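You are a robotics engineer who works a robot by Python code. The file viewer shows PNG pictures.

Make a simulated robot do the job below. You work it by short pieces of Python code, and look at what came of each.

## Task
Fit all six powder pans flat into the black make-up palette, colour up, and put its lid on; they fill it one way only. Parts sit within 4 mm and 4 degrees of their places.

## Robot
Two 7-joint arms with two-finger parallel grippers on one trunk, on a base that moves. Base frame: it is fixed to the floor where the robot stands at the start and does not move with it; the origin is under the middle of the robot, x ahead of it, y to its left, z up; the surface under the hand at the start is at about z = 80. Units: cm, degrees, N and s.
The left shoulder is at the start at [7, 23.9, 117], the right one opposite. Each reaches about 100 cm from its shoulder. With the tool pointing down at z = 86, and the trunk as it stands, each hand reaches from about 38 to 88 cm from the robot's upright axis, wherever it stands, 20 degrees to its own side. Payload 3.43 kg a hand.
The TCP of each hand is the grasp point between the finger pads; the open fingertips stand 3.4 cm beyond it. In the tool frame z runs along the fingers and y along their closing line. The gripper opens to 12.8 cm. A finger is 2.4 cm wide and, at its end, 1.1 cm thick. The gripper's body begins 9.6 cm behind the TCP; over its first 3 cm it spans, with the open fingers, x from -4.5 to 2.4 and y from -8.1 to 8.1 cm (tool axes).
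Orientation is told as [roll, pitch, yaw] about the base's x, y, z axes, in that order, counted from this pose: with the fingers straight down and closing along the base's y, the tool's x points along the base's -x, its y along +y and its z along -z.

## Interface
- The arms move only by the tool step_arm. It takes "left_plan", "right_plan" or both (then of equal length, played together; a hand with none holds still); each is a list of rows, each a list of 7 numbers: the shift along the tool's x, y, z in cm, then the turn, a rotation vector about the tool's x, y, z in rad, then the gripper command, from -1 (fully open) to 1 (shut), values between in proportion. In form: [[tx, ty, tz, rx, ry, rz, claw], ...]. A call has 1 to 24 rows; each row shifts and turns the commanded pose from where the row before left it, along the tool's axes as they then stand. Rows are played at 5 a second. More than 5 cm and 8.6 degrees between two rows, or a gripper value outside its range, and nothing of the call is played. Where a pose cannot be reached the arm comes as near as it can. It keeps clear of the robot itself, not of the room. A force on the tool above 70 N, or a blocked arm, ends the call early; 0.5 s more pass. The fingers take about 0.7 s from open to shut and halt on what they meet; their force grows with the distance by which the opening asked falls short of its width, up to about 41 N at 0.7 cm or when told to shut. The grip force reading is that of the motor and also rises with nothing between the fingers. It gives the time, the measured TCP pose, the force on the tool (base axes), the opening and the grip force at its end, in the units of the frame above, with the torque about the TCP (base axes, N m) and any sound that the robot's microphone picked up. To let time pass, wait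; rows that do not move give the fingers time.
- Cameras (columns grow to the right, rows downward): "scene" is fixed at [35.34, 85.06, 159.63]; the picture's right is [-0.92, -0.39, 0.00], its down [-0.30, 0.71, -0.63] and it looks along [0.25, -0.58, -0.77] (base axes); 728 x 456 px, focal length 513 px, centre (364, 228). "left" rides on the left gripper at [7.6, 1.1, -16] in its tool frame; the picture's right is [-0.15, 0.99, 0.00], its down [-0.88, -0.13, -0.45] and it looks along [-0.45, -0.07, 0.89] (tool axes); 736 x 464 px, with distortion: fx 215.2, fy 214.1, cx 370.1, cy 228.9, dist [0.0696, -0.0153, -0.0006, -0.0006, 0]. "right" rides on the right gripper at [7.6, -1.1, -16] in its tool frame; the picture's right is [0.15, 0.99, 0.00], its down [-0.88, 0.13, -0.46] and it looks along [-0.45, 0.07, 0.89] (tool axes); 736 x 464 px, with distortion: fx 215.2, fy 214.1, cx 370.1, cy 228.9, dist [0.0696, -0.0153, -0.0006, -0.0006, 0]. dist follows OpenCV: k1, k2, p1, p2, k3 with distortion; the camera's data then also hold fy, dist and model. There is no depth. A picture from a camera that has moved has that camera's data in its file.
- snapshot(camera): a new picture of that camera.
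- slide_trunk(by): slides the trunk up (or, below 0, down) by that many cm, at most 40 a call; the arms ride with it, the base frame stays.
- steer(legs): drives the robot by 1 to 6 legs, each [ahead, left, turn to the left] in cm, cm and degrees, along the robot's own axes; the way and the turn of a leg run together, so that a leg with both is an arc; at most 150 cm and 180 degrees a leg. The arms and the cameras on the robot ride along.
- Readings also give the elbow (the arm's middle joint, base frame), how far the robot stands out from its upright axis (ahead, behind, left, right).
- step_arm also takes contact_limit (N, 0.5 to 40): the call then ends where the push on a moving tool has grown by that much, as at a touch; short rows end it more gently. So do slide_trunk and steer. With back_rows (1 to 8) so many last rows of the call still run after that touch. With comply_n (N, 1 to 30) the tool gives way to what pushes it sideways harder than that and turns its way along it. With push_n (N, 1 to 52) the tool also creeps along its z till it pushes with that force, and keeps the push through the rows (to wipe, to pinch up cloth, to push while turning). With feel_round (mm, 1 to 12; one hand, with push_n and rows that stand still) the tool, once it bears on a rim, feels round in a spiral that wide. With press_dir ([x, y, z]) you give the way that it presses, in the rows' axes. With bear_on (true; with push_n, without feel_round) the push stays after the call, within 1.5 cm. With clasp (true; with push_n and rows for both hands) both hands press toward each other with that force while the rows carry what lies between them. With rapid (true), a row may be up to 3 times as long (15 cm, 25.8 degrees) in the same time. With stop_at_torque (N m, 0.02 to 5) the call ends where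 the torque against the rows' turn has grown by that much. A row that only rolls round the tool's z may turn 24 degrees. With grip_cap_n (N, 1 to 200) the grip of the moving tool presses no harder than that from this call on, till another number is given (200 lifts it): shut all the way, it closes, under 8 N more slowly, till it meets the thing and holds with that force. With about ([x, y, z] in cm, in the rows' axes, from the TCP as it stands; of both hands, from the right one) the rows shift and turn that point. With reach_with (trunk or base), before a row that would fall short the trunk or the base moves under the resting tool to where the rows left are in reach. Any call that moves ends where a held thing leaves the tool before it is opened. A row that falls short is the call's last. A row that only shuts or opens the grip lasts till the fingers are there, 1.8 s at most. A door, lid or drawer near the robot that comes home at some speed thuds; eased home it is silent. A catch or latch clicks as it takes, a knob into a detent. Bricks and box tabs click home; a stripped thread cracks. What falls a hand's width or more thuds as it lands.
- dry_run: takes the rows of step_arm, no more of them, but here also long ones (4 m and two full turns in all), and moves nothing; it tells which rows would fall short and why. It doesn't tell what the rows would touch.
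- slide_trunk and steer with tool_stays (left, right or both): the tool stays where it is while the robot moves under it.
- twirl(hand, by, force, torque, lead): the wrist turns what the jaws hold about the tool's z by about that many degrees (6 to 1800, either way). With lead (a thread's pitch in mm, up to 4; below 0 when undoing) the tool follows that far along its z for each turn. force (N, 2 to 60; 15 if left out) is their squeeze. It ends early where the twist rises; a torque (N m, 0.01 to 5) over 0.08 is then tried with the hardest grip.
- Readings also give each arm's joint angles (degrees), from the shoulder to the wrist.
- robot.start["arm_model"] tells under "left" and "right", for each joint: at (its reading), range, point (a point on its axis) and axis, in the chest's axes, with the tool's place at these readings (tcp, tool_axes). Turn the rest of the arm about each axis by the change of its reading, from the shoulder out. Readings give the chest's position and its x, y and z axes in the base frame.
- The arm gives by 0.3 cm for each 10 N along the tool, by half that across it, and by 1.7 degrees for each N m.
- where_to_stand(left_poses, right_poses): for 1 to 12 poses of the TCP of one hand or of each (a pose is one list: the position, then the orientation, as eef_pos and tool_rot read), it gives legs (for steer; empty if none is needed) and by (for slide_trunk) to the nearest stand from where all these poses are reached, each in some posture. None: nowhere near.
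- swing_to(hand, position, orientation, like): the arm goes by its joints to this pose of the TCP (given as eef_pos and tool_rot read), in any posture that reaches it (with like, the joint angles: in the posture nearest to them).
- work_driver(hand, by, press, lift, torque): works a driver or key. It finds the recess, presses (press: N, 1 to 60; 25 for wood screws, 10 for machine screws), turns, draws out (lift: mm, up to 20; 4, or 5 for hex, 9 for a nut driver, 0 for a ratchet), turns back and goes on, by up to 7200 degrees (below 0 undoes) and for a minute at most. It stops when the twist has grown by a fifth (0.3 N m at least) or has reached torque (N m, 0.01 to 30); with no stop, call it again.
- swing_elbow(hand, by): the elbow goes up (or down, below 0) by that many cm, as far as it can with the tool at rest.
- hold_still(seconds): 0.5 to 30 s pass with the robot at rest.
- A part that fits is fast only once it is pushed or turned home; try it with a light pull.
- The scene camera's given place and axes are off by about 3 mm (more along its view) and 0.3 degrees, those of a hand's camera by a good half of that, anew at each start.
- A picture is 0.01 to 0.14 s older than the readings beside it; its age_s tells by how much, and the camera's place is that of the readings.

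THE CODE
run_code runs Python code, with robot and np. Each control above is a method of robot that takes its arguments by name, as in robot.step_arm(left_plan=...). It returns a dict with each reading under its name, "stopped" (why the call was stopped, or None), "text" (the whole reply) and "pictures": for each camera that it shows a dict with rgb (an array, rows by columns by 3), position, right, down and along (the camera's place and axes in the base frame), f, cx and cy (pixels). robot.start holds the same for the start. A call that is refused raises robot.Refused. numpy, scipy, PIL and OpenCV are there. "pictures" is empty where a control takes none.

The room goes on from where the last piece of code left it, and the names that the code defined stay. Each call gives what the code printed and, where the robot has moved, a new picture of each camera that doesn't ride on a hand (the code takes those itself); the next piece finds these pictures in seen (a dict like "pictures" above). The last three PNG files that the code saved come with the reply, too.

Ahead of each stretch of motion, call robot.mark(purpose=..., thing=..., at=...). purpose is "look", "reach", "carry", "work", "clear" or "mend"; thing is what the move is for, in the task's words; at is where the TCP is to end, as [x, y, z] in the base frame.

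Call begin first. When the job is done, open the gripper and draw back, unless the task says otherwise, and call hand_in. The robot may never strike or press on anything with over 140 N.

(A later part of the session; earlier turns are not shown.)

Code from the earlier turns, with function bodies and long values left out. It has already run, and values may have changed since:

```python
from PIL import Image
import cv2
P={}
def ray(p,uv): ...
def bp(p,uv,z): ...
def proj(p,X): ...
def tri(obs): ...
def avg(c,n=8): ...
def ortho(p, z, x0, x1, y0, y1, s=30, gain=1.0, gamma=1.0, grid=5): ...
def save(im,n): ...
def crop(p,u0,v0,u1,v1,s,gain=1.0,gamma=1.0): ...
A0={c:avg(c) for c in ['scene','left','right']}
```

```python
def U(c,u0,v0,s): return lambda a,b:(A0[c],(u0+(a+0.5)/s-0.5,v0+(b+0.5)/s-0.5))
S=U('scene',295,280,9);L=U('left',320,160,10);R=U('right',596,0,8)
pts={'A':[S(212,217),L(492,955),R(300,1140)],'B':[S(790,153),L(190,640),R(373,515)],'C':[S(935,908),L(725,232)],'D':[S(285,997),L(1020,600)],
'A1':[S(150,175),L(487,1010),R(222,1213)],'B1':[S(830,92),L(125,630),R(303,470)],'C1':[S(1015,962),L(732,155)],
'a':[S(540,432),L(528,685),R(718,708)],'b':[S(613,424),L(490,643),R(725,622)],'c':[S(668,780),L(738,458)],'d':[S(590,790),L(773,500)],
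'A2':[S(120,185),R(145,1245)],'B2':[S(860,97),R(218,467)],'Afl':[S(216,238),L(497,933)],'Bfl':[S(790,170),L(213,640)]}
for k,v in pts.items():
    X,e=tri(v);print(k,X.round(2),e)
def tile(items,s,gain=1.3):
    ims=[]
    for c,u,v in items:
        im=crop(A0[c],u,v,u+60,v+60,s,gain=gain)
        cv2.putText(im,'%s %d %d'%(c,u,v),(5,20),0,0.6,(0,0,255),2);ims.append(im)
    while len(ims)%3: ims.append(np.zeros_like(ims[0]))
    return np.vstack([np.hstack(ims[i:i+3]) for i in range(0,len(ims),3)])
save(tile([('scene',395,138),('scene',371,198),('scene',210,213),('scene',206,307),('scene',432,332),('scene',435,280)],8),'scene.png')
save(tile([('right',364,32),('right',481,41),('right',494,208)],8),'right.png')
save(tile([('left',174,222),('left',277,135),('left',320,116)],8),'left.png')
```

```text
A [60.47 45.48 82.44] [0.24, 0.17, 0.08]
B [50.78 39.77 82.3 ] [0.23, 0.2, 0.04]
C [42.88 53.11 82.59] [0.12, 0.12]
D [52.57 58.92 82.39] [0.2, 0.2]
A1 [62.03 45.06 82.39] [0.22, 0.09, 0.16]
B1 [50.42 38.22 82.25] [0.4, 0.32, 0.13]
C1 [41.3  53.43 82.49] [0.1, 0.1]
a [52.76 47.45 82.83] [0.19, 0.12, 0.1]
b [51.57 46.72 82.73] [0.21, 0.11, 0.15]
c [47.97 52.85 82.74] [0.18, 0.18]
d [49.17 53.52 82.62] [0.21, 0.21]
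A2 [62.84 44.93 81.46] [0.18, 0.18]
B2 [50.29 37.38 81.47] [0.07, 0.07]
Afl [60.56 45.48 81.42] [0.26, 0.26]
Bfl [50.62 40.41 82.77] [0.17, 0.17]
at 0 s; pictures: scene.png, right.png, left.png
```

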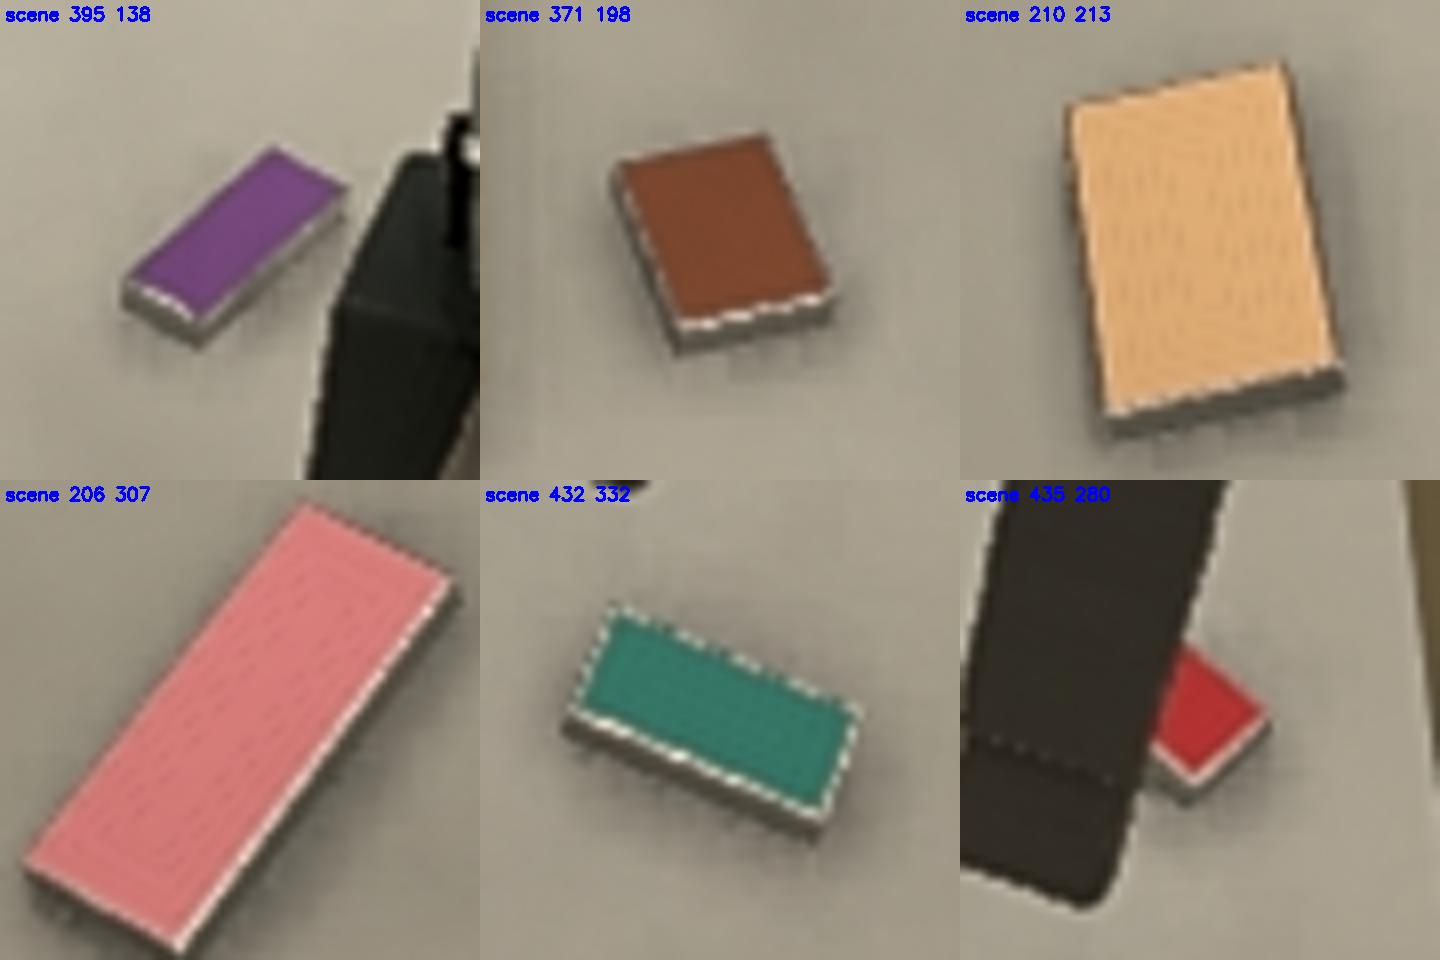

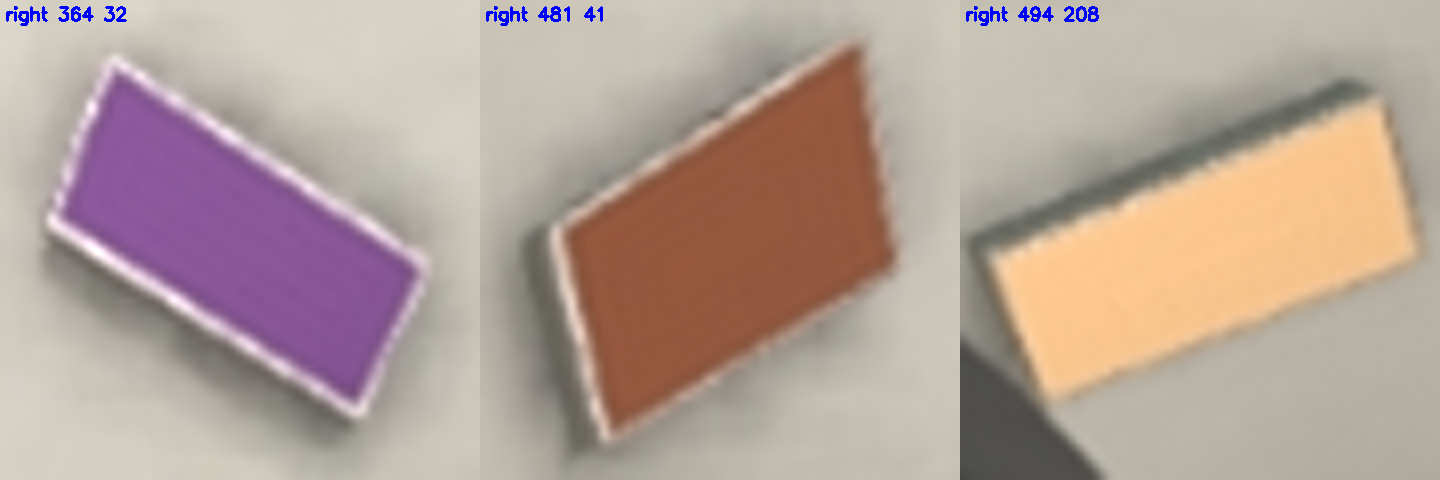

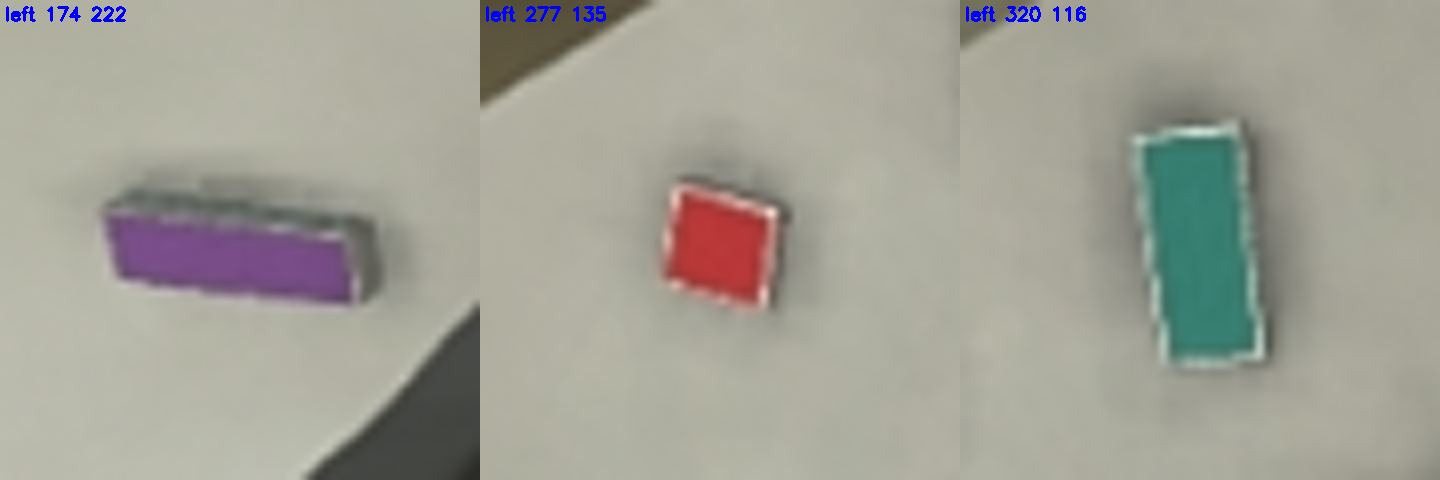

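```python
def T(c,u,v,col,row): return lambda a,b:(A0[c],(u+(a-480*col+0.5)/8-0.5,v+(b-480*row+0.5)/8-0.5))
sp,sb,st,sk,se,sr=T('scene',395,138,0,0),T('scene',371,198,1,0),T('scene',210,213,2,0),T('scene',206,307,0,1),T('scene',432,332,1,1),T('scene',435,280,2,1)
rp,rb,rt=T('right',364,32,0,0),T('right',481,41,1,0),T('right',494,208,2,0)
lp,lr,le=T('left',174,222,0,0),T('left',277,135,1,0),T('left',320,116,2,0)
pans={'purple':[[sp(273,146),rp(46,221),lp(117,280)],[sp(350,188),rp(111,53),lp(103,210)],[sp(195,322),rp(433,265),lp(355,232)],[sp(123,283),rp(360,420),lp(362,305)]],
'brown':[[sb(613,162),rb(607,447)],[sb(767,133),rb(550,228)],[sb(835,298),rb(863,35)],[sb(680,332),rb(900,268)]],
'tan':[[st(1067,104),rt(1050,405)],[st(1283,62),rt(988,255)],[st(1342,368),rt(1383,95)],[st(1107,418),rt(1422,255)]],
'teal':[[se(615,602),le(1165,370)],[se(864,708),le(1130,136)],[se(824,820),le(1243,122)],[se(566,713),le(1267,360)]],
'red':[[sr(1272,714),lr(678,180)],[sr(1192,785),lr(781,208)]]}
for k,v in pans.items():
    Xs=[]
    for o in v:
        X,e=tri(o);print(k,X.round(2),e);Xs.append(X)
    Xs=np.array(Xs);print(np.linalg.norm(Xs-np.roll(Xs,1,0),axis=1).round(2))
for top,bot in [(sp(195,322),sp(195,349)),(sb(680,332),sb(678,355)),(st(1342,368),st(1347,392)),(se(824,820),se(819,843)),(rt(988,255),rt(968,238)),(lp(355,232),lp(372,215))]:
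    X=bp(top[0],top[1],81.3)[0]
    hs=np.arange(0.5,2,0.02);e=[np.linalg.norm(proj(bot[0],X-[0,0,h])[0]-bot[1]) for h in hs];print('h',hs[np.argmin(e)].round(2),round(min(e),2))
save(crop(A0['scene'],285,165,385,265,11,gain=1.5),'scene.png')
save(crop(A0['right'],420,95,565,225,8,gain=1.3),'right.png')
save(crop(A0['left'],270,240,350,305,12,gain=1.4),'left.png')
```

```text
purple [54.88  1.1  81.32] [0.27, 0.09, 0.29]
purple [52.42  1.93 81.3 ] [0.26, 0.09, 0.27]
purple [54.53  8.43 81.11] [0.44, 0.07, 0.4]
purple [56.97  7.63 81.14] [0.25, 0.06, 0.24]
[6.85 2.6  6.84 2.57]
brown [56.92 21.67 81.54] [0.11, 0.11]
brown [53.75 19.18 81.43] [0.07, 0.07]
brown [50.46 23.5  81.35] [0.04, 0.04]
brown [53.54 25.91 81.29] [0.08, 0.08]
[5.42 4.03 5.44 3.91]
tan [86.   36.29 81.58] [0.18, 0.18]
tan [81.84 32.9  81.35] [0.26, 0.26]
tan [75.84 40.46 81.29] [0.13, 0.13]
tan [80.13 43.83 81.25] [0.17, 0.17]
[9.56 5.38 9.65 5.46]
teal [37.38 44.11 81.71] [0.11, 0.11]
teal [32.01 44.4  81.74] [0.14, 0.14]
teal [32.12 47.15 81.97] [0.17, 0.17]
teal [37.58 46.71 81.42] [0.13, 0.13]
[2.62 5.38 2.76 5.51]
red [35.36 35.49 81.64] [0.22, 0.22]
red [36.44 37.81 81.51] [0.27, 0.27]
[2.56 2.56]
h 1.0 0.39
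h 0.9 0.03
h 0.94 0.16
h 1.04 0.46
h 0.98 0.14
h 0.9 0.22
at 0 s; pictures: scene.png, right.png, left.png
```

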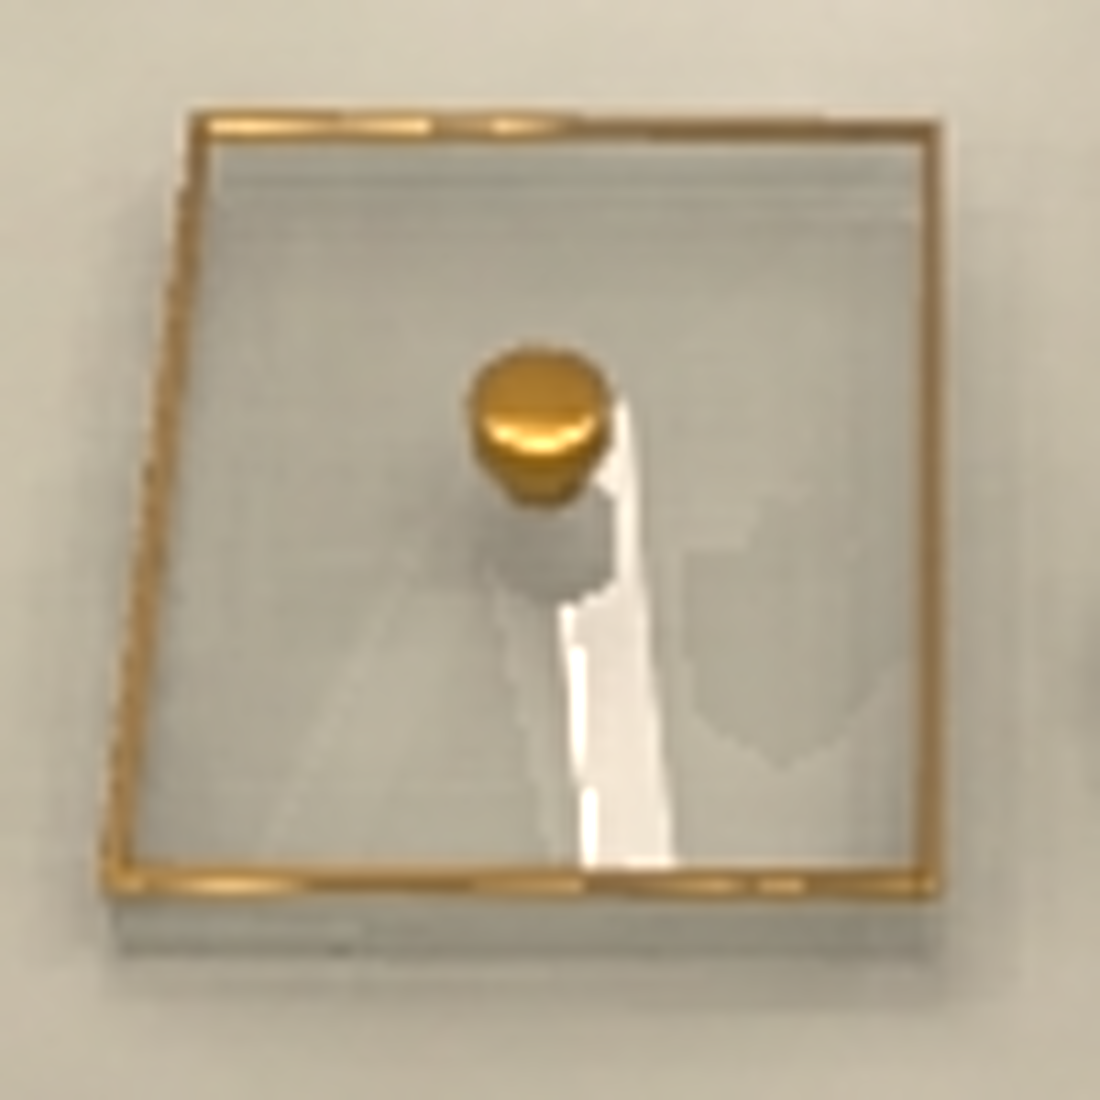

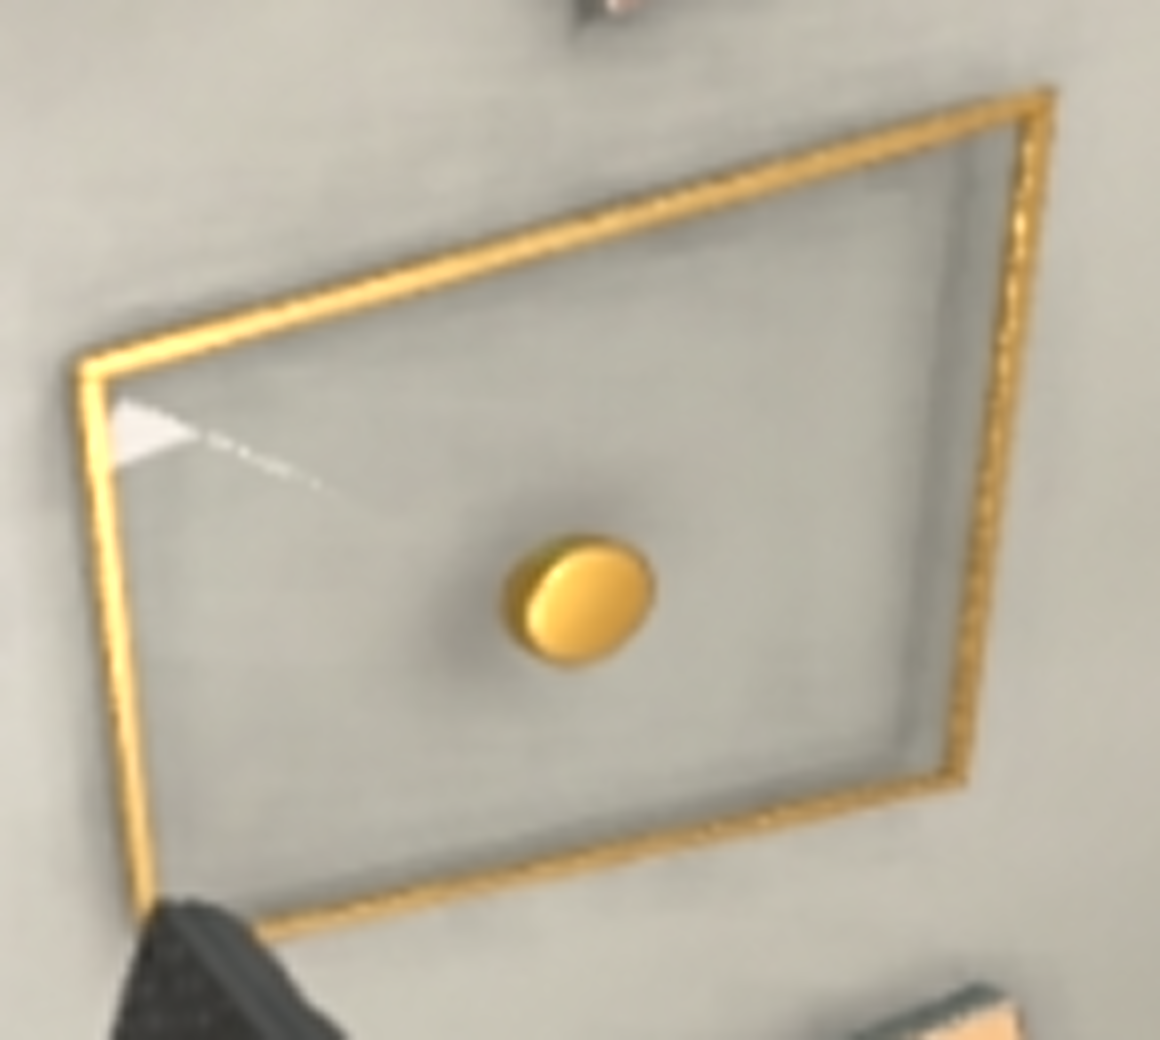

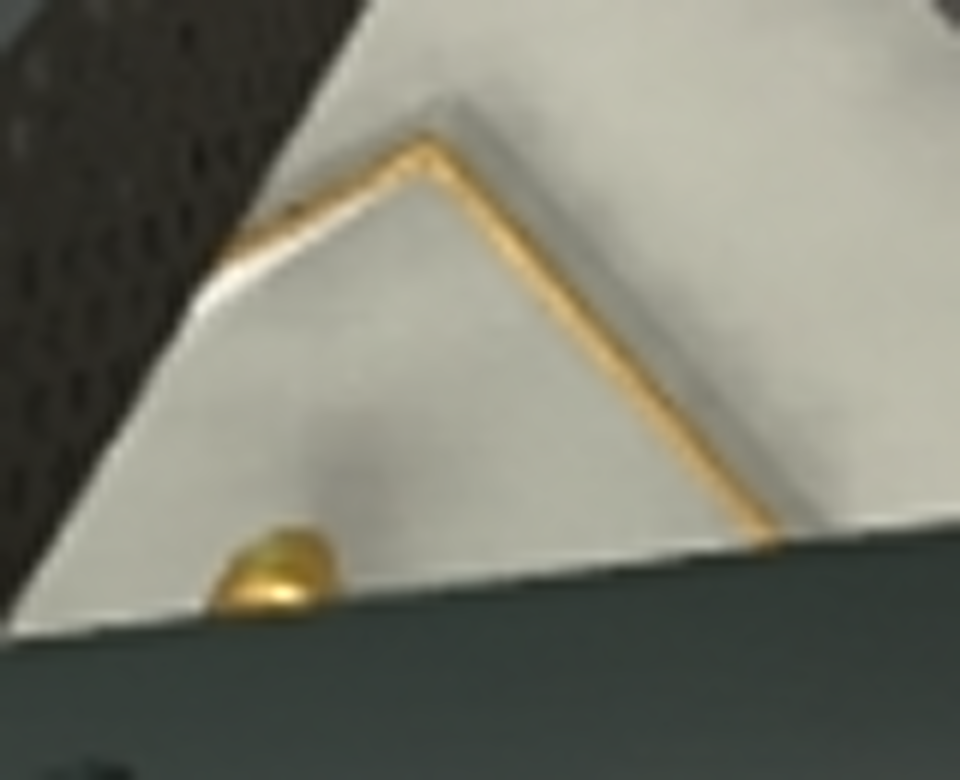

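```python
from scipy.spatial.transform import Rotation as Rot
pcs={'tan':(7,4),'pink':(7,3),'brown':(4,3),'purple':(5,2),'teal':(4,2),'red':(2,2)}
G=np.zeros((11,8),int);G[4:9,3]=1;sols=[]
def solve(left,cur):
    if not left: sols.append(dict(cur));return
    i,j=np.argwhere(G==0)[0]
    for k in left:
        for a,b in {pcs[k],pcs[k][::-1]}:
            if i+a<=11 and j+b<=8 and not G[i:i+a,j:j+b].any():
                G[i:i+a,j:j+b]=1;solve([x for x in left if x!=k],cur+[(k,(int(i),int(j),a,b))]);G[i:i+a,j:j+b]=0
solve(list(pcs),[]);print(sols)
R0=np.diag([-1.,1,-1])
def Rof(rpy): return Rot.from_euler('xyz',rpy,degrees=True).as_matrix()@R0
def rpyof(R): return Rot.from_matrix(R@R0).as_euler('xyz',degrees=True)
last=robot.start
def pose(): return np.array(last['left_eef_pos'],float),Rof(last['left_tool_rot'])
def rows_from(p,R,way):
    rows=[]
    for q,Q,g in way:
        rows.append([*(R.T@(np.array(q)-p)),*Rot.from_matrix(R.T@Q).as_rotvec(),g]);p,R=np.array(q,float),Q
    return [[float(x) for x in r] for r in rows]
tests={'red':([36.9,36,84],-25),'pink':([71.2,56,84.3],-5),'teal':([34.7,45.6,84.3],-93),'tan':([81,38.4,84.3],38),'purple':([54.7,4.8,84.3],-18),'brown':([53.7,22.6,84.3],37),'lid':([67.7,24,87],20),'pal':([51.7,49.3,86],30.6),'pal2':([46,53,86],-59.4)}
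for k,(q,y) in tests.items():
    r=robot.dry_run(left_plan=rows_from(*pose(),[(np.array(q)+[0,0,7],Rof([0,0,y]),-1),(q,Rof([0,0,y]),-1)]));print(k,r['text'])
print(robot.where_to_stand(left_poses=[[*q,0,0,y] for q,y in tests.values()])['text'])
```

```text
[{'purple': (0, 0, 2, 5), 'brown': (0, 5, 4, 3), 'pink': (2, 0, 7, 3), 'red': (2, 3, 2, 2), 'tan': (4, 4, 7, 4), 'teal': (9, 0, 2, 4)}]
red every row is in reach
pink left hand would fall short: row 2 (row 2: joint 1, 2 at its end (1 is at the shoulder); short by 6.5 cm and 0.0 degrees; another posture of the arm reaches the last pose; with reach_with the robot looks for a place from which the rows are in reach)
teal every row is in reach
tan left hand would fall short: row 1, 2 (row 1: joint 1, 2 at its end (1 is at the shoulder); short by 8.5 cm and 7.0 degrees; another posture of the arm reaches the last pose; with reach_with the robot looks for a place from which the rows are in reach)
purple left hand would fall short: row 1, 2 (row 1: joint 1, 2 at its end (1 is at the shoulder); short by 11.3 cm and 4.0 degrees; another posture of the arm reaches the last pose; with reach_with the robot looks for a place from which the rows are in reach)
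brown every row is in reach
lid left hand would fall short: row 1, 2 (row 1: joint 1, 2 at its end (1 is at the shoulder); short by 1.8 cm and 1.0 degrees; another posture of the arm reaches the last pose; with reach_with the robot looks for a place from which the rows are in reach)
pal every row is in reach
pal2 every row is in reach
legs: [[22.5, 0.0, 0.0]]
by: 20.0
at 0 s; pictures: scene
```

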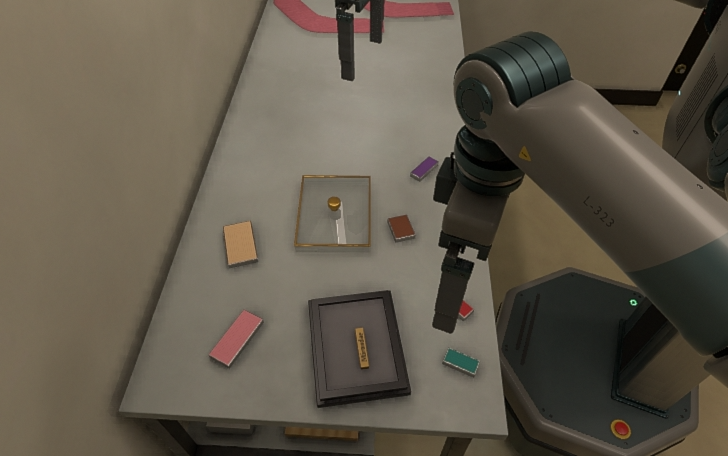

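```python
from scipy.optimize import least_squares
AM=robot.start['arm_model']['left']
CH=np.array(robot.start['chest position']);CA=np.array(robot.start['chest axes']).T
def fk(q,m=AM,ch=None):
    ch=CH if ch is None else ch
    Rm=np.eye(3);t=np.zeros(3);pts=[]
    for i in range(7):
        a=np.array(m['axis'][i]);a/=np.linalg.norm(a);p=np.array(m['point'][i])
        pts.append(Rm@p+t)
        Ri=Rot.from_rotvec(a*np.radians(q[i]-m['at'][i])).as_matrix()
        t=Rm@(p-Ri@p)+t;Rm=Rm@Ri
    return ch+CA@(Rm@np.array(m['tcp'])+t),CA@Rm@np.array(m['tool_axes']).T,np.array([ch+CA@x for x in pts])
print(fk(AM['at'])[:2])
lo,hi=np.array(AM['range']).T
def ik(p,R,q0,ez=None,ch=None,w=0.002):
    def f(q):
        a,B,pts=fk(q,ch=ch)
        r=[*(a-p),*(30*Rot.from_matrix(B@R.T).as_rotvec()),*(w*(q-q0))]
        if ez is not None: r.append(0.1*(pts[3][2]-ez))
        return r
    s=least_squares(f,np.clip(q0,lo+2.1,hi-2.1),bounds=(lo+2,hi-2))
    a,B,pts=fk(s.x,ch=ch)
    return s.x,np.linalg.norm(a-p),pts
for ez in [115,122,130]:
    print('ez',ez)
    for k,(q,y) in tests.items():
        s,e,pts=ik(np.array(q),Rof([0,0,y]),np.array([80,40,80,80,90,-95,60.]),ez)
        print(k,s.round(0),round(e,2),pts[3].round(0))
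```

```text
(array([ 37.47285 ,  49.00971 , 111.858083]), array([[-1.00002170e+00,  1.12000000e-05,  2.70000000e-03],
       [-1.30200000e-05,  1.00000672e+00,  1.10000000e-03],
       [-2.70000000e-03,  1.10000000e-03, -1.00002842e+00]]))
ez 115
red [  82.   76. -101.  140.   74.  -80.   41.] 0.0 [ 20.  65. 114.]
pink [  87.   48. -101.   50.   97.  -78.   -4.] 0.0 [ 38.  54. 115.]
teal [-33.  88.  16. 135.  77. -80. -48.] 0.01 [  9.  67. 115.]
tan [  87.   22. -111.   28.  109.  -78.   42.] 0.01 [ 48.  37. 114.]
purple [  88.   22. -102.  105.   85.  -79.   66.] 0.0 [ 48.  37. 115.]
brown [  87.   46. -101.  114.   83.  -79.  107.] 0.0 [ 39.  52. 115.]
lid [ 87.  37. -95.  85.  88. -83.  69.] 0.0 [ 43.  47. 115.]
pal [ 80.  74. -90. 106.  85. -82.  63.] 0.0 [ 22.  64. 115.]
pal2 [ 66.  83. -75. 111.  84. -83. -31.] 0.0 [ 15.  66. 114.]
ez 122
red [ 114.   70. -140.  140.   74.  -67.   44.] 0.0 [ 23.  64. 122.]
pink [ 101.   41. -144.   50.  130.  -63.  -10.] 0.01 [ 41.  51. 121.]
teal [-18.  99.  -7. 135.  78. -67. -45.] 0.0 [ 12.  66. 122.]
tan [  94.   19. -145.   29.  141.  -70.   37.] 0.12 [ 48.  36. 117.]
purple [  99.   19. -116.  105.   92.  -65.   66.] 0.0 [ 48.  35. 122.]
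brown [ 101.   42. -120.  114.   88.  -66.  108.] 0.0 [ 41.  50. 122.]
lid [  99.   34. -117.   85.  100.  -70.   68.] 0.0 [ 44.  45. 122.]
pal [ 113.   70. -131.  106.   92.  -69.   63.] 0.0 [ 23.  63. 122.]
pal2 [ 127.   79. -145.  111.   90.  -70.  -30.] 0.01 [ 17.  66. 121.]
ez 130
red [-50. 123.  16. 140.  73. -50.  50.] 0.0 [ 27.  60. 130.]
pink [ 102.   41. -145.   50.  131.  -63.  -10.] 0.09 [ 41.  51. 121.]
teal [-25. 112. -10. 135.  78. -50. -41.] 0.0 [ 17.  64. 130.]
tan [  94.   19. -145.   31.  141.  -69.   38.] 0.27 [ 48.  36. 118.]
purple [ 110.   11. -133.  105.  103.  -48.   63.] 0.0 [ 48.  30. 130.]
brown [ 114.   33. -141.  114.   96.  -49.  107.] 0.0 [ 42.  46. 130.]
lid [ 112.   25. -142.   85.  119.  -53.   61.] 0.0 [ 45.  40. 130.]
pal [ 122.   66. -145.  106.   96.  -63.   63.] 0.03 [ 25.  62. 125.]
pal2 [ 127.   79. -145.  111.   90.  -70.  -30.] 0.06 [ 17.  66. 121.]
at 0 s; pictures: none, as the robot has not moved
```

```python
print(bp(A0['left'],[lr(678,180)[1],lr(781,208)[1],lr(767,312)[1],lr(659,282)[1]],81.4).round(2))
for ez in [105,108,111,114]:
    s,e,pts=ik(np.array([36.9,36.0,91]),Rof([0,0,-22]),np.array([60,70,-75,140,70,-88,40.]),ez)
    print(ez,s.round(0),round(e,2),pts[3].round(0))
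    q0=np.array(AM['at'])
    for t in np.linspace(0,1,6):
        a,B,pts=fk(q0+(s-q0)*t);print('   ',a.round(1),rpyof(B).round(0))
```

```text
[[35.18 35.5  81.4 ]
 [36.19 37.88 81.4 ]
 [38.7  36.79 81.4 ]
 [37.56 34.24 81.4 ]]
105 [  37.   69.  -32.  142.   84. -107.   41.] 0.0 [ 19.  63. 105.]
    [ 37.5  49.  111.9] [ 0. -0. -0.]
    [ 36.4  49.  106.3] [-0.  2. -1.]
    [ 35.9  47.4 101.2] [-1.  3. -4.]
    [36.  44.5 96.8] [-1.  3. -9.]
    [36.4 40.6 93.4] [ -1.   2. -15.]
    [36.9 36.  91. ] [  0.   0. -22.]
108 [  45.   72.  -43.  142.   85. -102.   42.] 0.0 [ 19.  64. 108.]
    [ 37.5  49.  111.9] [ 0. -0. -0.]
    [ 36.4  49.1 106.3] [-1.  1. -1.]
    [ 36.   47.4 101.1] [-1.  2. -3.]
    [36.1 44.4 96.8] [-1.  2. -8.]
    [36.5 40.5 93.4] [ -1.   2. -14.]
    [36.9 36.  91. ] [  0.   0. -22.]
111 [ 57.  75. -57. 142.  85. -97.  42.] 0.0 [ 19.  65. 111.]
    [ 37.5  49.  111.9] [ 0. -0. -0.]
    [ 36.4  49.2 106.2] [-1.  1.  0.]
    [ 36.   47.5 101. ] [-2.  2. -2.]
    [36.2 44.3 96.6] [-2.  2. -7.]
    [36.6 40.3 93.3] [ -2.   1. -14.]
    [36.9 36.  91. ] [  0.   0. -22.]
114 [ 73.  77. -76. 142.  86. -92.  43.] 0.0 [ 20.  65. 114.]
    [ 37.5  49.  111.9] [ 0. -0. -0.]
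    [ 36.3  49.3 106. ] [-1.  1.  1.]
    [ 36.1  47.4 100.6] [-3.  1. -1.]
    [36.4 43.9 96.2] [-3.  1. -7.]
    [36.8 39.8 93. ] [ -3.   1. -14.]
    [36.9 36.  91. ] [  0.  -0. -22.]
at 0 s; pictures: none, as the robot has not moved
```

```python
def rep(r):
    global last
    last=r
    print('t',r['clock'],'pos',r['left_eef_pos'],'rot',r['left_tool_rot'],'F',r['left_wrist_force'],'T',r['left_ft_torque'],'w',r['left_grip_width'],'gf',r['left_finger_force'],'q',r['left_joint angles'],'stop',r['stopped'])
    for l in r['text'].split('\n'):
        if not l.startswith(('left_','right_','clock','chest','stands','trunk','robot x')): print('  >',l)
    return r
V={}
def shot(n,scene=False):
    p=avg('left',5);p['tcp']=np.array(last['left_eef_pos']);p['rot']=np.array(last['left_tool_rot']);p['w']=last['left_grip_width'];V[n]=p
    return p
robot.mark(purpose='reach',thing='red powder pan',at=[36.9,36.1,83.9])
rep(robot.swing_to(hand='left',position=[36.9,36.1,90.5],orientation=[0,0,-23.5],like=[57,75,-57,142,85,-97,41]))
p=shot('red_pre');print({k:v for k,v in p.items() if k!='rgb'})
save(crop(p,0,0,736,464,2,gain=1.3),'left.png')
print(last['chest position'],last['left_elbow'])
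```

```text
t 3.0 pos [37.0, 36.08, 90.48] rot [0.0, 0.2, -23.3] F [0.1, -0.1, 1.2] T [-0.02, 0.02, 0.0] w 12.8 gf 0.0 q [54.9, 75.2, -55.7, 142.4, 84.8, -96.8, 40.9] stop None
{'position': array([ 30.45,  40.22, 106.44]), 'right': array([ 5.271e-01,  8.498e-01, -5.000e-04]), 'down': array([ 0.7572, -0.4693,  0.4544]), 'along': array([ 0.3859, -0.2399, -0.8908]), 'f': 215.2, 'cx': 370.1, 'cy': 228.9, 'fy': 214.1, 'dist': array([ 0.0696, -0.0153, -0.0006, -0.0006,  0.    ]), 'model': 'radial', 'age_s': 0.129, 'tcp': array([37.  , 36.08, 90.48]), 'rot': array([  0. ,   0.2, -23.3]), 'w': 12.8}
[0.36, 0.31, 116.88] [19.17, 64.64, 110.55]
at 3 s; pictures: scene, left.png
```

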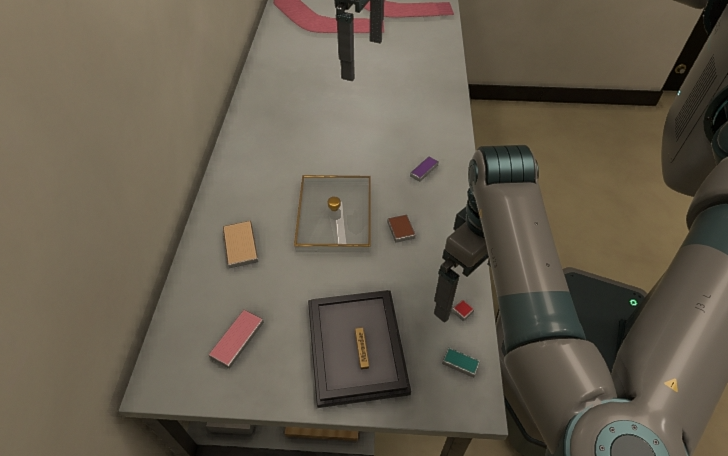

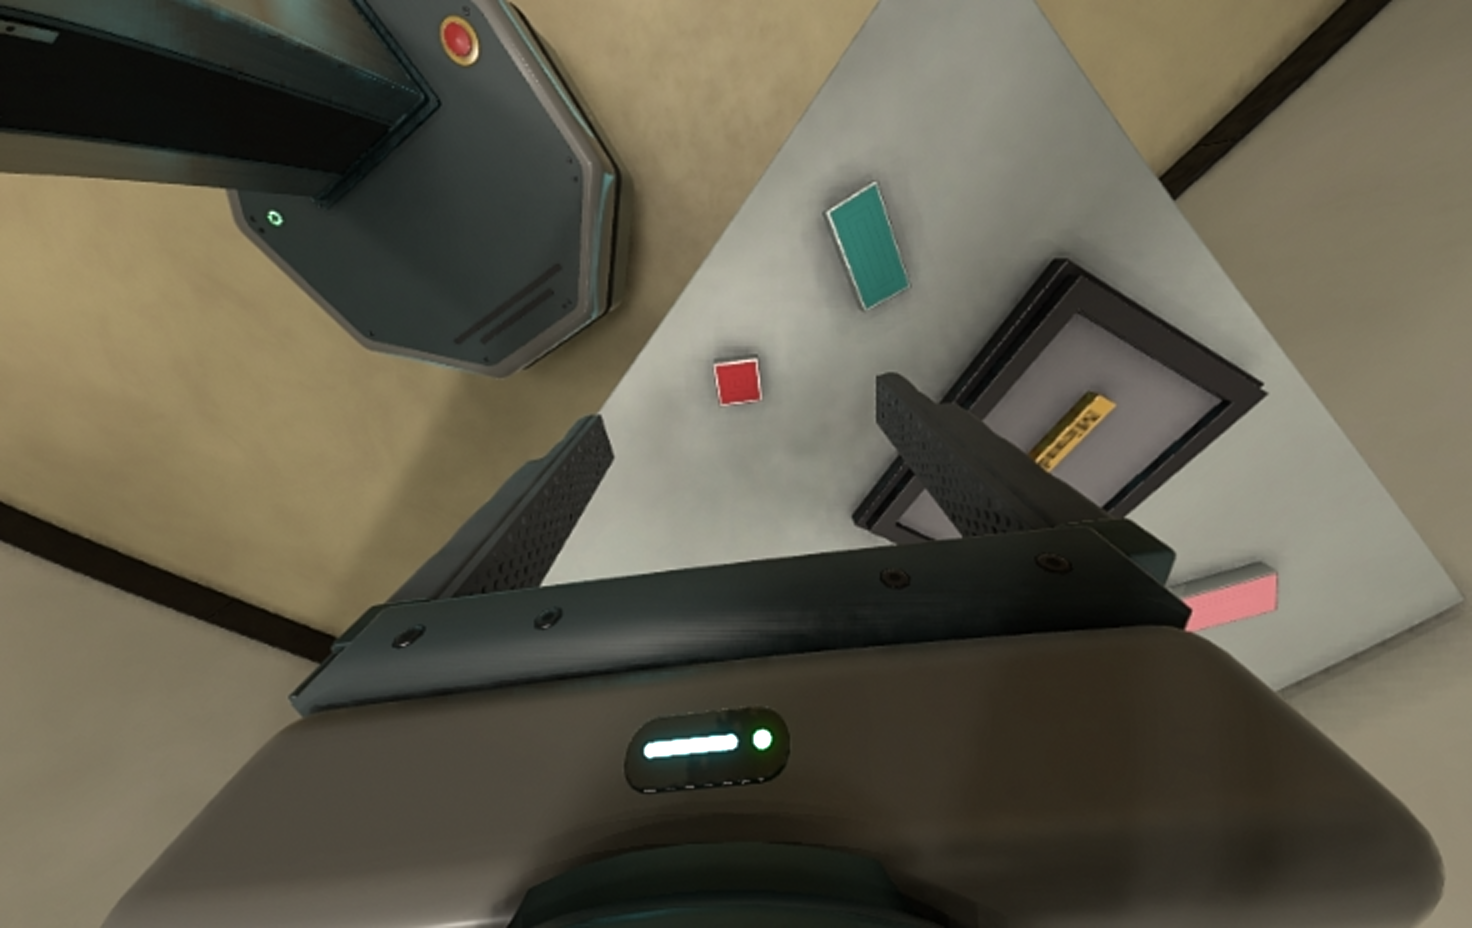

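```python
from scipy.ndimage import map_coordinates
def ax(psi):
    a=np.radians(psi);return np.array([-np.sin(a),np.cos(a),0]),np.array([np.cos(a),np.sin(a),0])
def rect(c,psi,L,W,z):
    u,v=ax(psi);c=np.array([c[0],c[1],z]);return np.array([c-u*L/2-v*W/2,c+u*L/2-v*W/2,c+u*L/2+v*W/2,c-u*L/2+v*W/2])
def samp(im,uv): return np.stack([map_coordinates(im[...,k],[uv[...,1],uv[...,0]],order=1,mode='nearest') for k in range(3)],-1)
def edgeprof(p,a,b,cen,r,t0=0.12,t1=0.88):
    n=max(4,int(np.linalg.norm(np.diff(proj(p,[a,b]),axis=0))*(t1-t0)))
    X=a+(b-a)*np.linspace(t0,t1,n)[:,None];uv=proj(p,X);t=proj(p,X+(b-a)*0.01)-uv;t/=np.linalg.norm(t,axis=1)[:,None]
    N=np.c_[-t[:,1],t[:,0]]
    if ((uv-proj(p,cen)[0])*N).sum()<0:N=-N
    s=np.arange(-r,r+.01,0.2)
    return uv,N,s,samp(p['rgb'],uv[:,None]+N[:,None]*s[None,:,None])
def inim(p,uv): 
    h,w=p['rgb'].shape[:2];return 4<uv[0]<w-5 and 4<uv[1]<h-5
def col_edges(p,C,r=4):
    cen=C.mean(0);g=np.array([C[0]+(C[1]-C[0])*a+(C[3]-C[0])*b for a in np.linspace(.2,.8,7) for b in np.linspace(.2,.8,7)])
    cs=samp(p['rgb'],proj(p,g));ch=np.linalg.norm(cs-cs.mean(1)[:,None],axis=1);c0=np.median(cs[ch>=np.median(ch)],0)
    nt=np.array([1,0.98,0.88]);nt/=np.linalg.norm(nt);d=c0-nt*(c0@nt);d/=d@d
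    out=[]
    for i in range(4):
        uv,N,s,pr=edgeprof(p,C[i],C[(i+1)%4],cen,r);f=pr@d;pts=[]
        for k in range(len(uv)):
            if not inim(p,uv[k]) or not 0.75<f[k,:4].mean()<1.3: continue
            j=np.argmax(f[k]<0.5)
            if j==0: continue
            pts.append(uv[k]+N[k]*(s[j-1]+0.2*(f[k,j-1]-0.5)/(f[k,j-1]-f[k,j])))
        out.append(np.array(pts).reshape(-1,2))
    return out
def edres(p,C,E):
    # residuals in px-like units: angle of each ray off the plane through camera and edge
    r=[]
    for i in range(len(E)):
        if len(E[i])==0: continue
        n=np.cross(C[i]-p['position'],C[(i+1)%4]-p['position']);n/=np.linalg.norm(n)
        d=ray(p,E[i]);r.append((d@n)/np.linalg.norm(d,axis=1)*p['f'])
    return np.concatenate(r) if r else np.zeros(0)
def fitpan(p,c,psi,L,W,z,free=True,it=3):
    x=np.array([c[0],c[1],psi,L,W],float)
    for k in range(it):
        E=col_edges(p,rect(x[:2],x[2],x[3],x[4],z),r=5 if k==0 else 3)
        s=least_squares(lambda x:np.r_[edres(p,rect(x[:2],x[2],x[3],x[4],z),E),(x[3:]-[L,W])*(0.5 if free else 100)],x,loss='soft_l1',f_scale=0.3);x=s.x
    return x,E,np.sqrt(np.mean(s.fun**2))
PAN={'red':[36.9,36.1,-23.5,2.4,2.4],'teal':[34.7,45.5,87,5.2,2.4],'pink':[71.1,56,-4.8,9.4,3.8],'tan':[81,38.4,38.4,9.4,5.2],'brown':[53.7,22.6,37.5,5.2,3.8],'purple':[54.7,4.8,-18,6.6,2.4]}
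V['s0']=A0['scene'];V['l0']=A0['left'];V['r0']=A0['right'];V['s1']=avg('scene')
vis={'s1':list(PAN),'l0':['red','teal','purple'],'r0':['purple','brown','tan','pink'],'red_pre':['red','teal']}
EP={}
for v,ks in vis.items():
    for k in ks:
        a=PAN[k];x,E,e=fitpan(V[v],a[:2],*a[2:],81.4);EP[v,k]=E;print(v,k,x.round(2),[len(i) for i in E],round(e,2))
save(ortho(V['red_pre'],81.4,30,42,32,50,s=60,gain=1.3,grid=1),'left.png')
```

```text
s1 red [ 37.27  35.8  -25.61   2.36   2.38] [9, 10, 7, 10] 0.07
s1 teal [34.89 45.37 86.35  5.03  2.2 ] [24, 9, 24, 9] 0.11
s1 pink [71.1  55.88 -5.35  9.54  3.89] [43, 16, 43, 15] 0.04
s1 tan [81.25 38.28 38.29  9.58  5.42] [28, 22, 29, 21] 0.06
s1 brown [53.79 22.5  38.04  5.2   3.83] [16, 14, 16, 14] 0.05
s1 purple [ 54.93   4.6  -17.35   6.52   2.39] [17, 6, 17, 6] 0.07
l0 red [ 36.94  36.03 -25.55   2.34   2.34] [9, 8, 8, 8] 0.1
l0 teal [34.62 45.56 86.44  5.13  2.38] [21, 9, 21, 8] 0.09
l0 purple [ 54.33   4.94 -17.43   6.54   2.45] [22, 5, 22, 5] 0.06
r0 purple [ 54.73   4.79 -17.49   6.6    2.43] [35, 15, 34, 16] 0.04
r0 brown [53.57 22.54 38.16  5.12  3.72] [33, 21, 31, 20] 0.03
r0 tan [80.82 38.24 38.43  9.44  5.19] [39, 15, 38, 14] 0.04
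r0 pink [70.73 55.71 -5.32  9.43  3.88] [35, 18, 34, 18] 0.03
red_pre red [ 36.86  36.01 -24.59   2.34   2.33] [15, 14, 14, 14] 0.07
red_pre teal [34.53 45.5  86.68  5.13  2.37] [39, 20, 40, 18] 0.05
at 3 s; pictures: left.png
```

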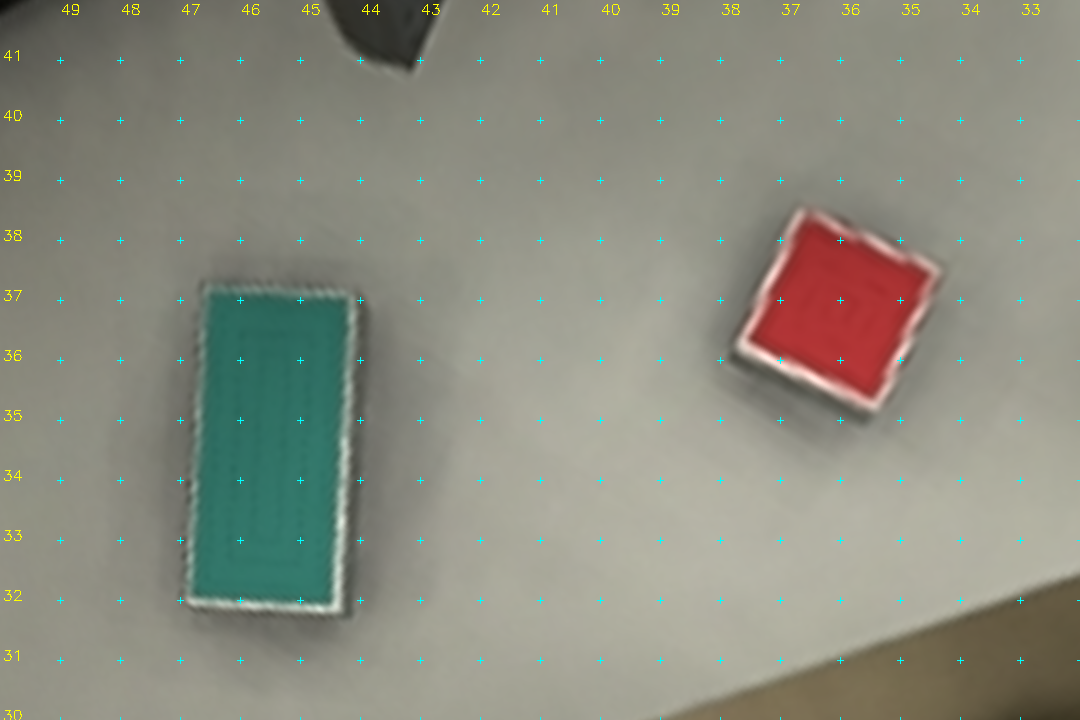

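```python
def G_(w): return float(np.clip(1-2*w/12.8,-1,1))
def line(q,psi,n,w0,w1=None,ease=True,rp=(0,0)):
    p,R=pose();Q=Rof([rp[0],rp[1],psi]);rv=Rot.from_matrix(Q@R.T).as_rotvec();q=np.array(q,float);way=[]
    w1=w0 if w1 is None else w1
    for i in range(1,n+1):
        t=i/n;s=(3*t*t-2*t**3)*0.6+0.4*t if ease else t
        way.append((p+(q-p)*s,Rot.from_rotvec(rv*s).as_matrix()@R,G_(w0+(w1-w0)*min(1,t*1.6))))
    return rows_from(p,R,way)
rep(robot.step_arm(left_plan=line([36.87,36.02,84.25],-25.2,6,12.8,4.2)))
rep(robot.step_arm(left_plan=[[0,0,0.1,0,0,0,G_(4.2)]]*9,contact_limit=2.5))
p=shot('red_at')
save(crop(p,280,140,460,290,7,gain=1.4),'left.png')
```

```text
t 5.5 pos [36.88, 36.02, 84.38] rot [0.0, 0.1, -25.1] F [-0.2, 0.2, 0.1] T [-0.02, 0.02, 0.01] w 4.18 gf 0.0 q [47.3, 74.5, -60.0, 140.8, 74.3, -90.9, 38.1] stop None
  > left joints allow a turn about the tool's z of: [210.0, -130.0]
t 7.7 pos [36.83, 35.96, 83.44] rot [0.0, 0.1, -25.2] F [-0.4, -0.1, 0.4] T [-0.01, 0.0, -0.01] w 4.18 gf 0.0 q [46.3, 74.4, -60.5, 140.5, 72.9, -90.0, 37.9] stop None
  > left joints allow a turn about the tool's z of: [210.0, -130.0]
at 8 s; pictures: scene, left.png
```

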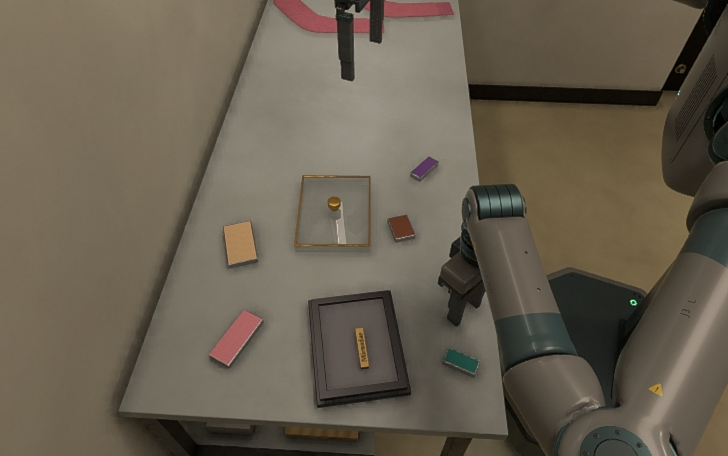

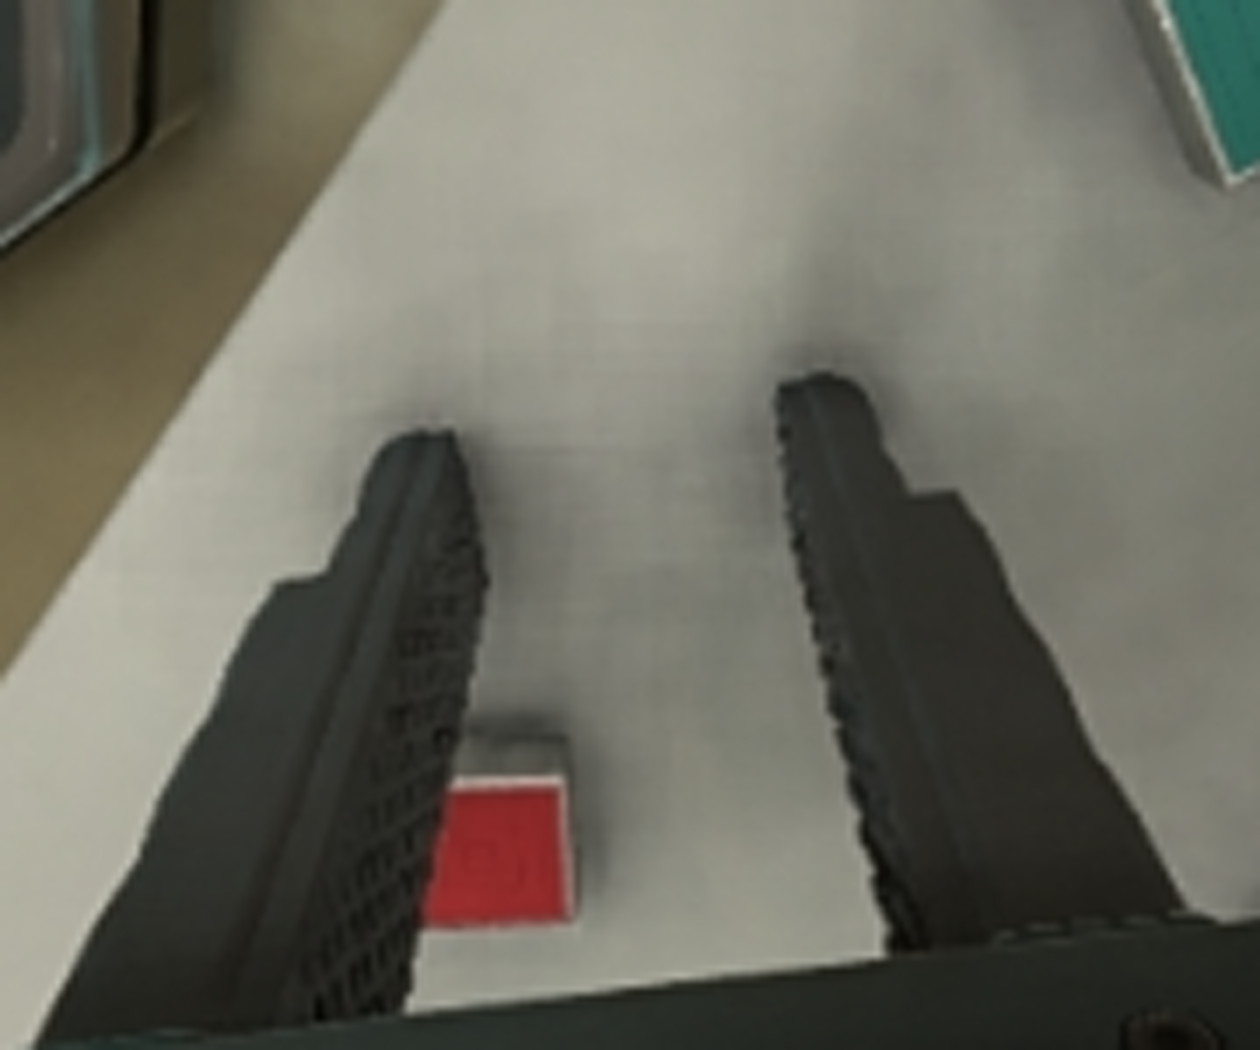

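```python
p=V['red_at'];print({k:v for k,v in p.items() if k!='rgb'})
p2=shot('red_at2')
save(crop(p2,0,0,736,464,2,gain=1.3),'left.png')
save(ortho(p2,81.3,28,50,25,55,s=40,gain=1.3,grid=2),'o.png')
s=avg('scene');save(crop(s,400,240,520,390,8,gain=1.6),'scene.png')
print(proj(s,[[36.83,35.96,80.04]]))
```

```text
{'position': array([30.4 , 40.3 , 99.37]), 'right': array([ 0.5527,  0.8334, -0.0013]), 'down': array([ 0.7426, -0.4919,  0.4544]), 'along': array([ 0.378 , -0.2521, -0.8908]), 'f': 215.2, 'cx': 370.1, 'cy': 228.9, 'fy': 214.1, 'dist': array([ 0.0696, -0.0153, -0.0006, -0.0006,  0.    ]), 'model': 'radial', 'age_s': 0.098, 'tcp': array([36.83, 35.96, 83.44]), 'rot': array([  0. ,   0.1, -25.2]), 'w': 4.18}
[[464.22996849 313.64086424]]
at 8 s; pictures: left.png, o.png, scene.png
```

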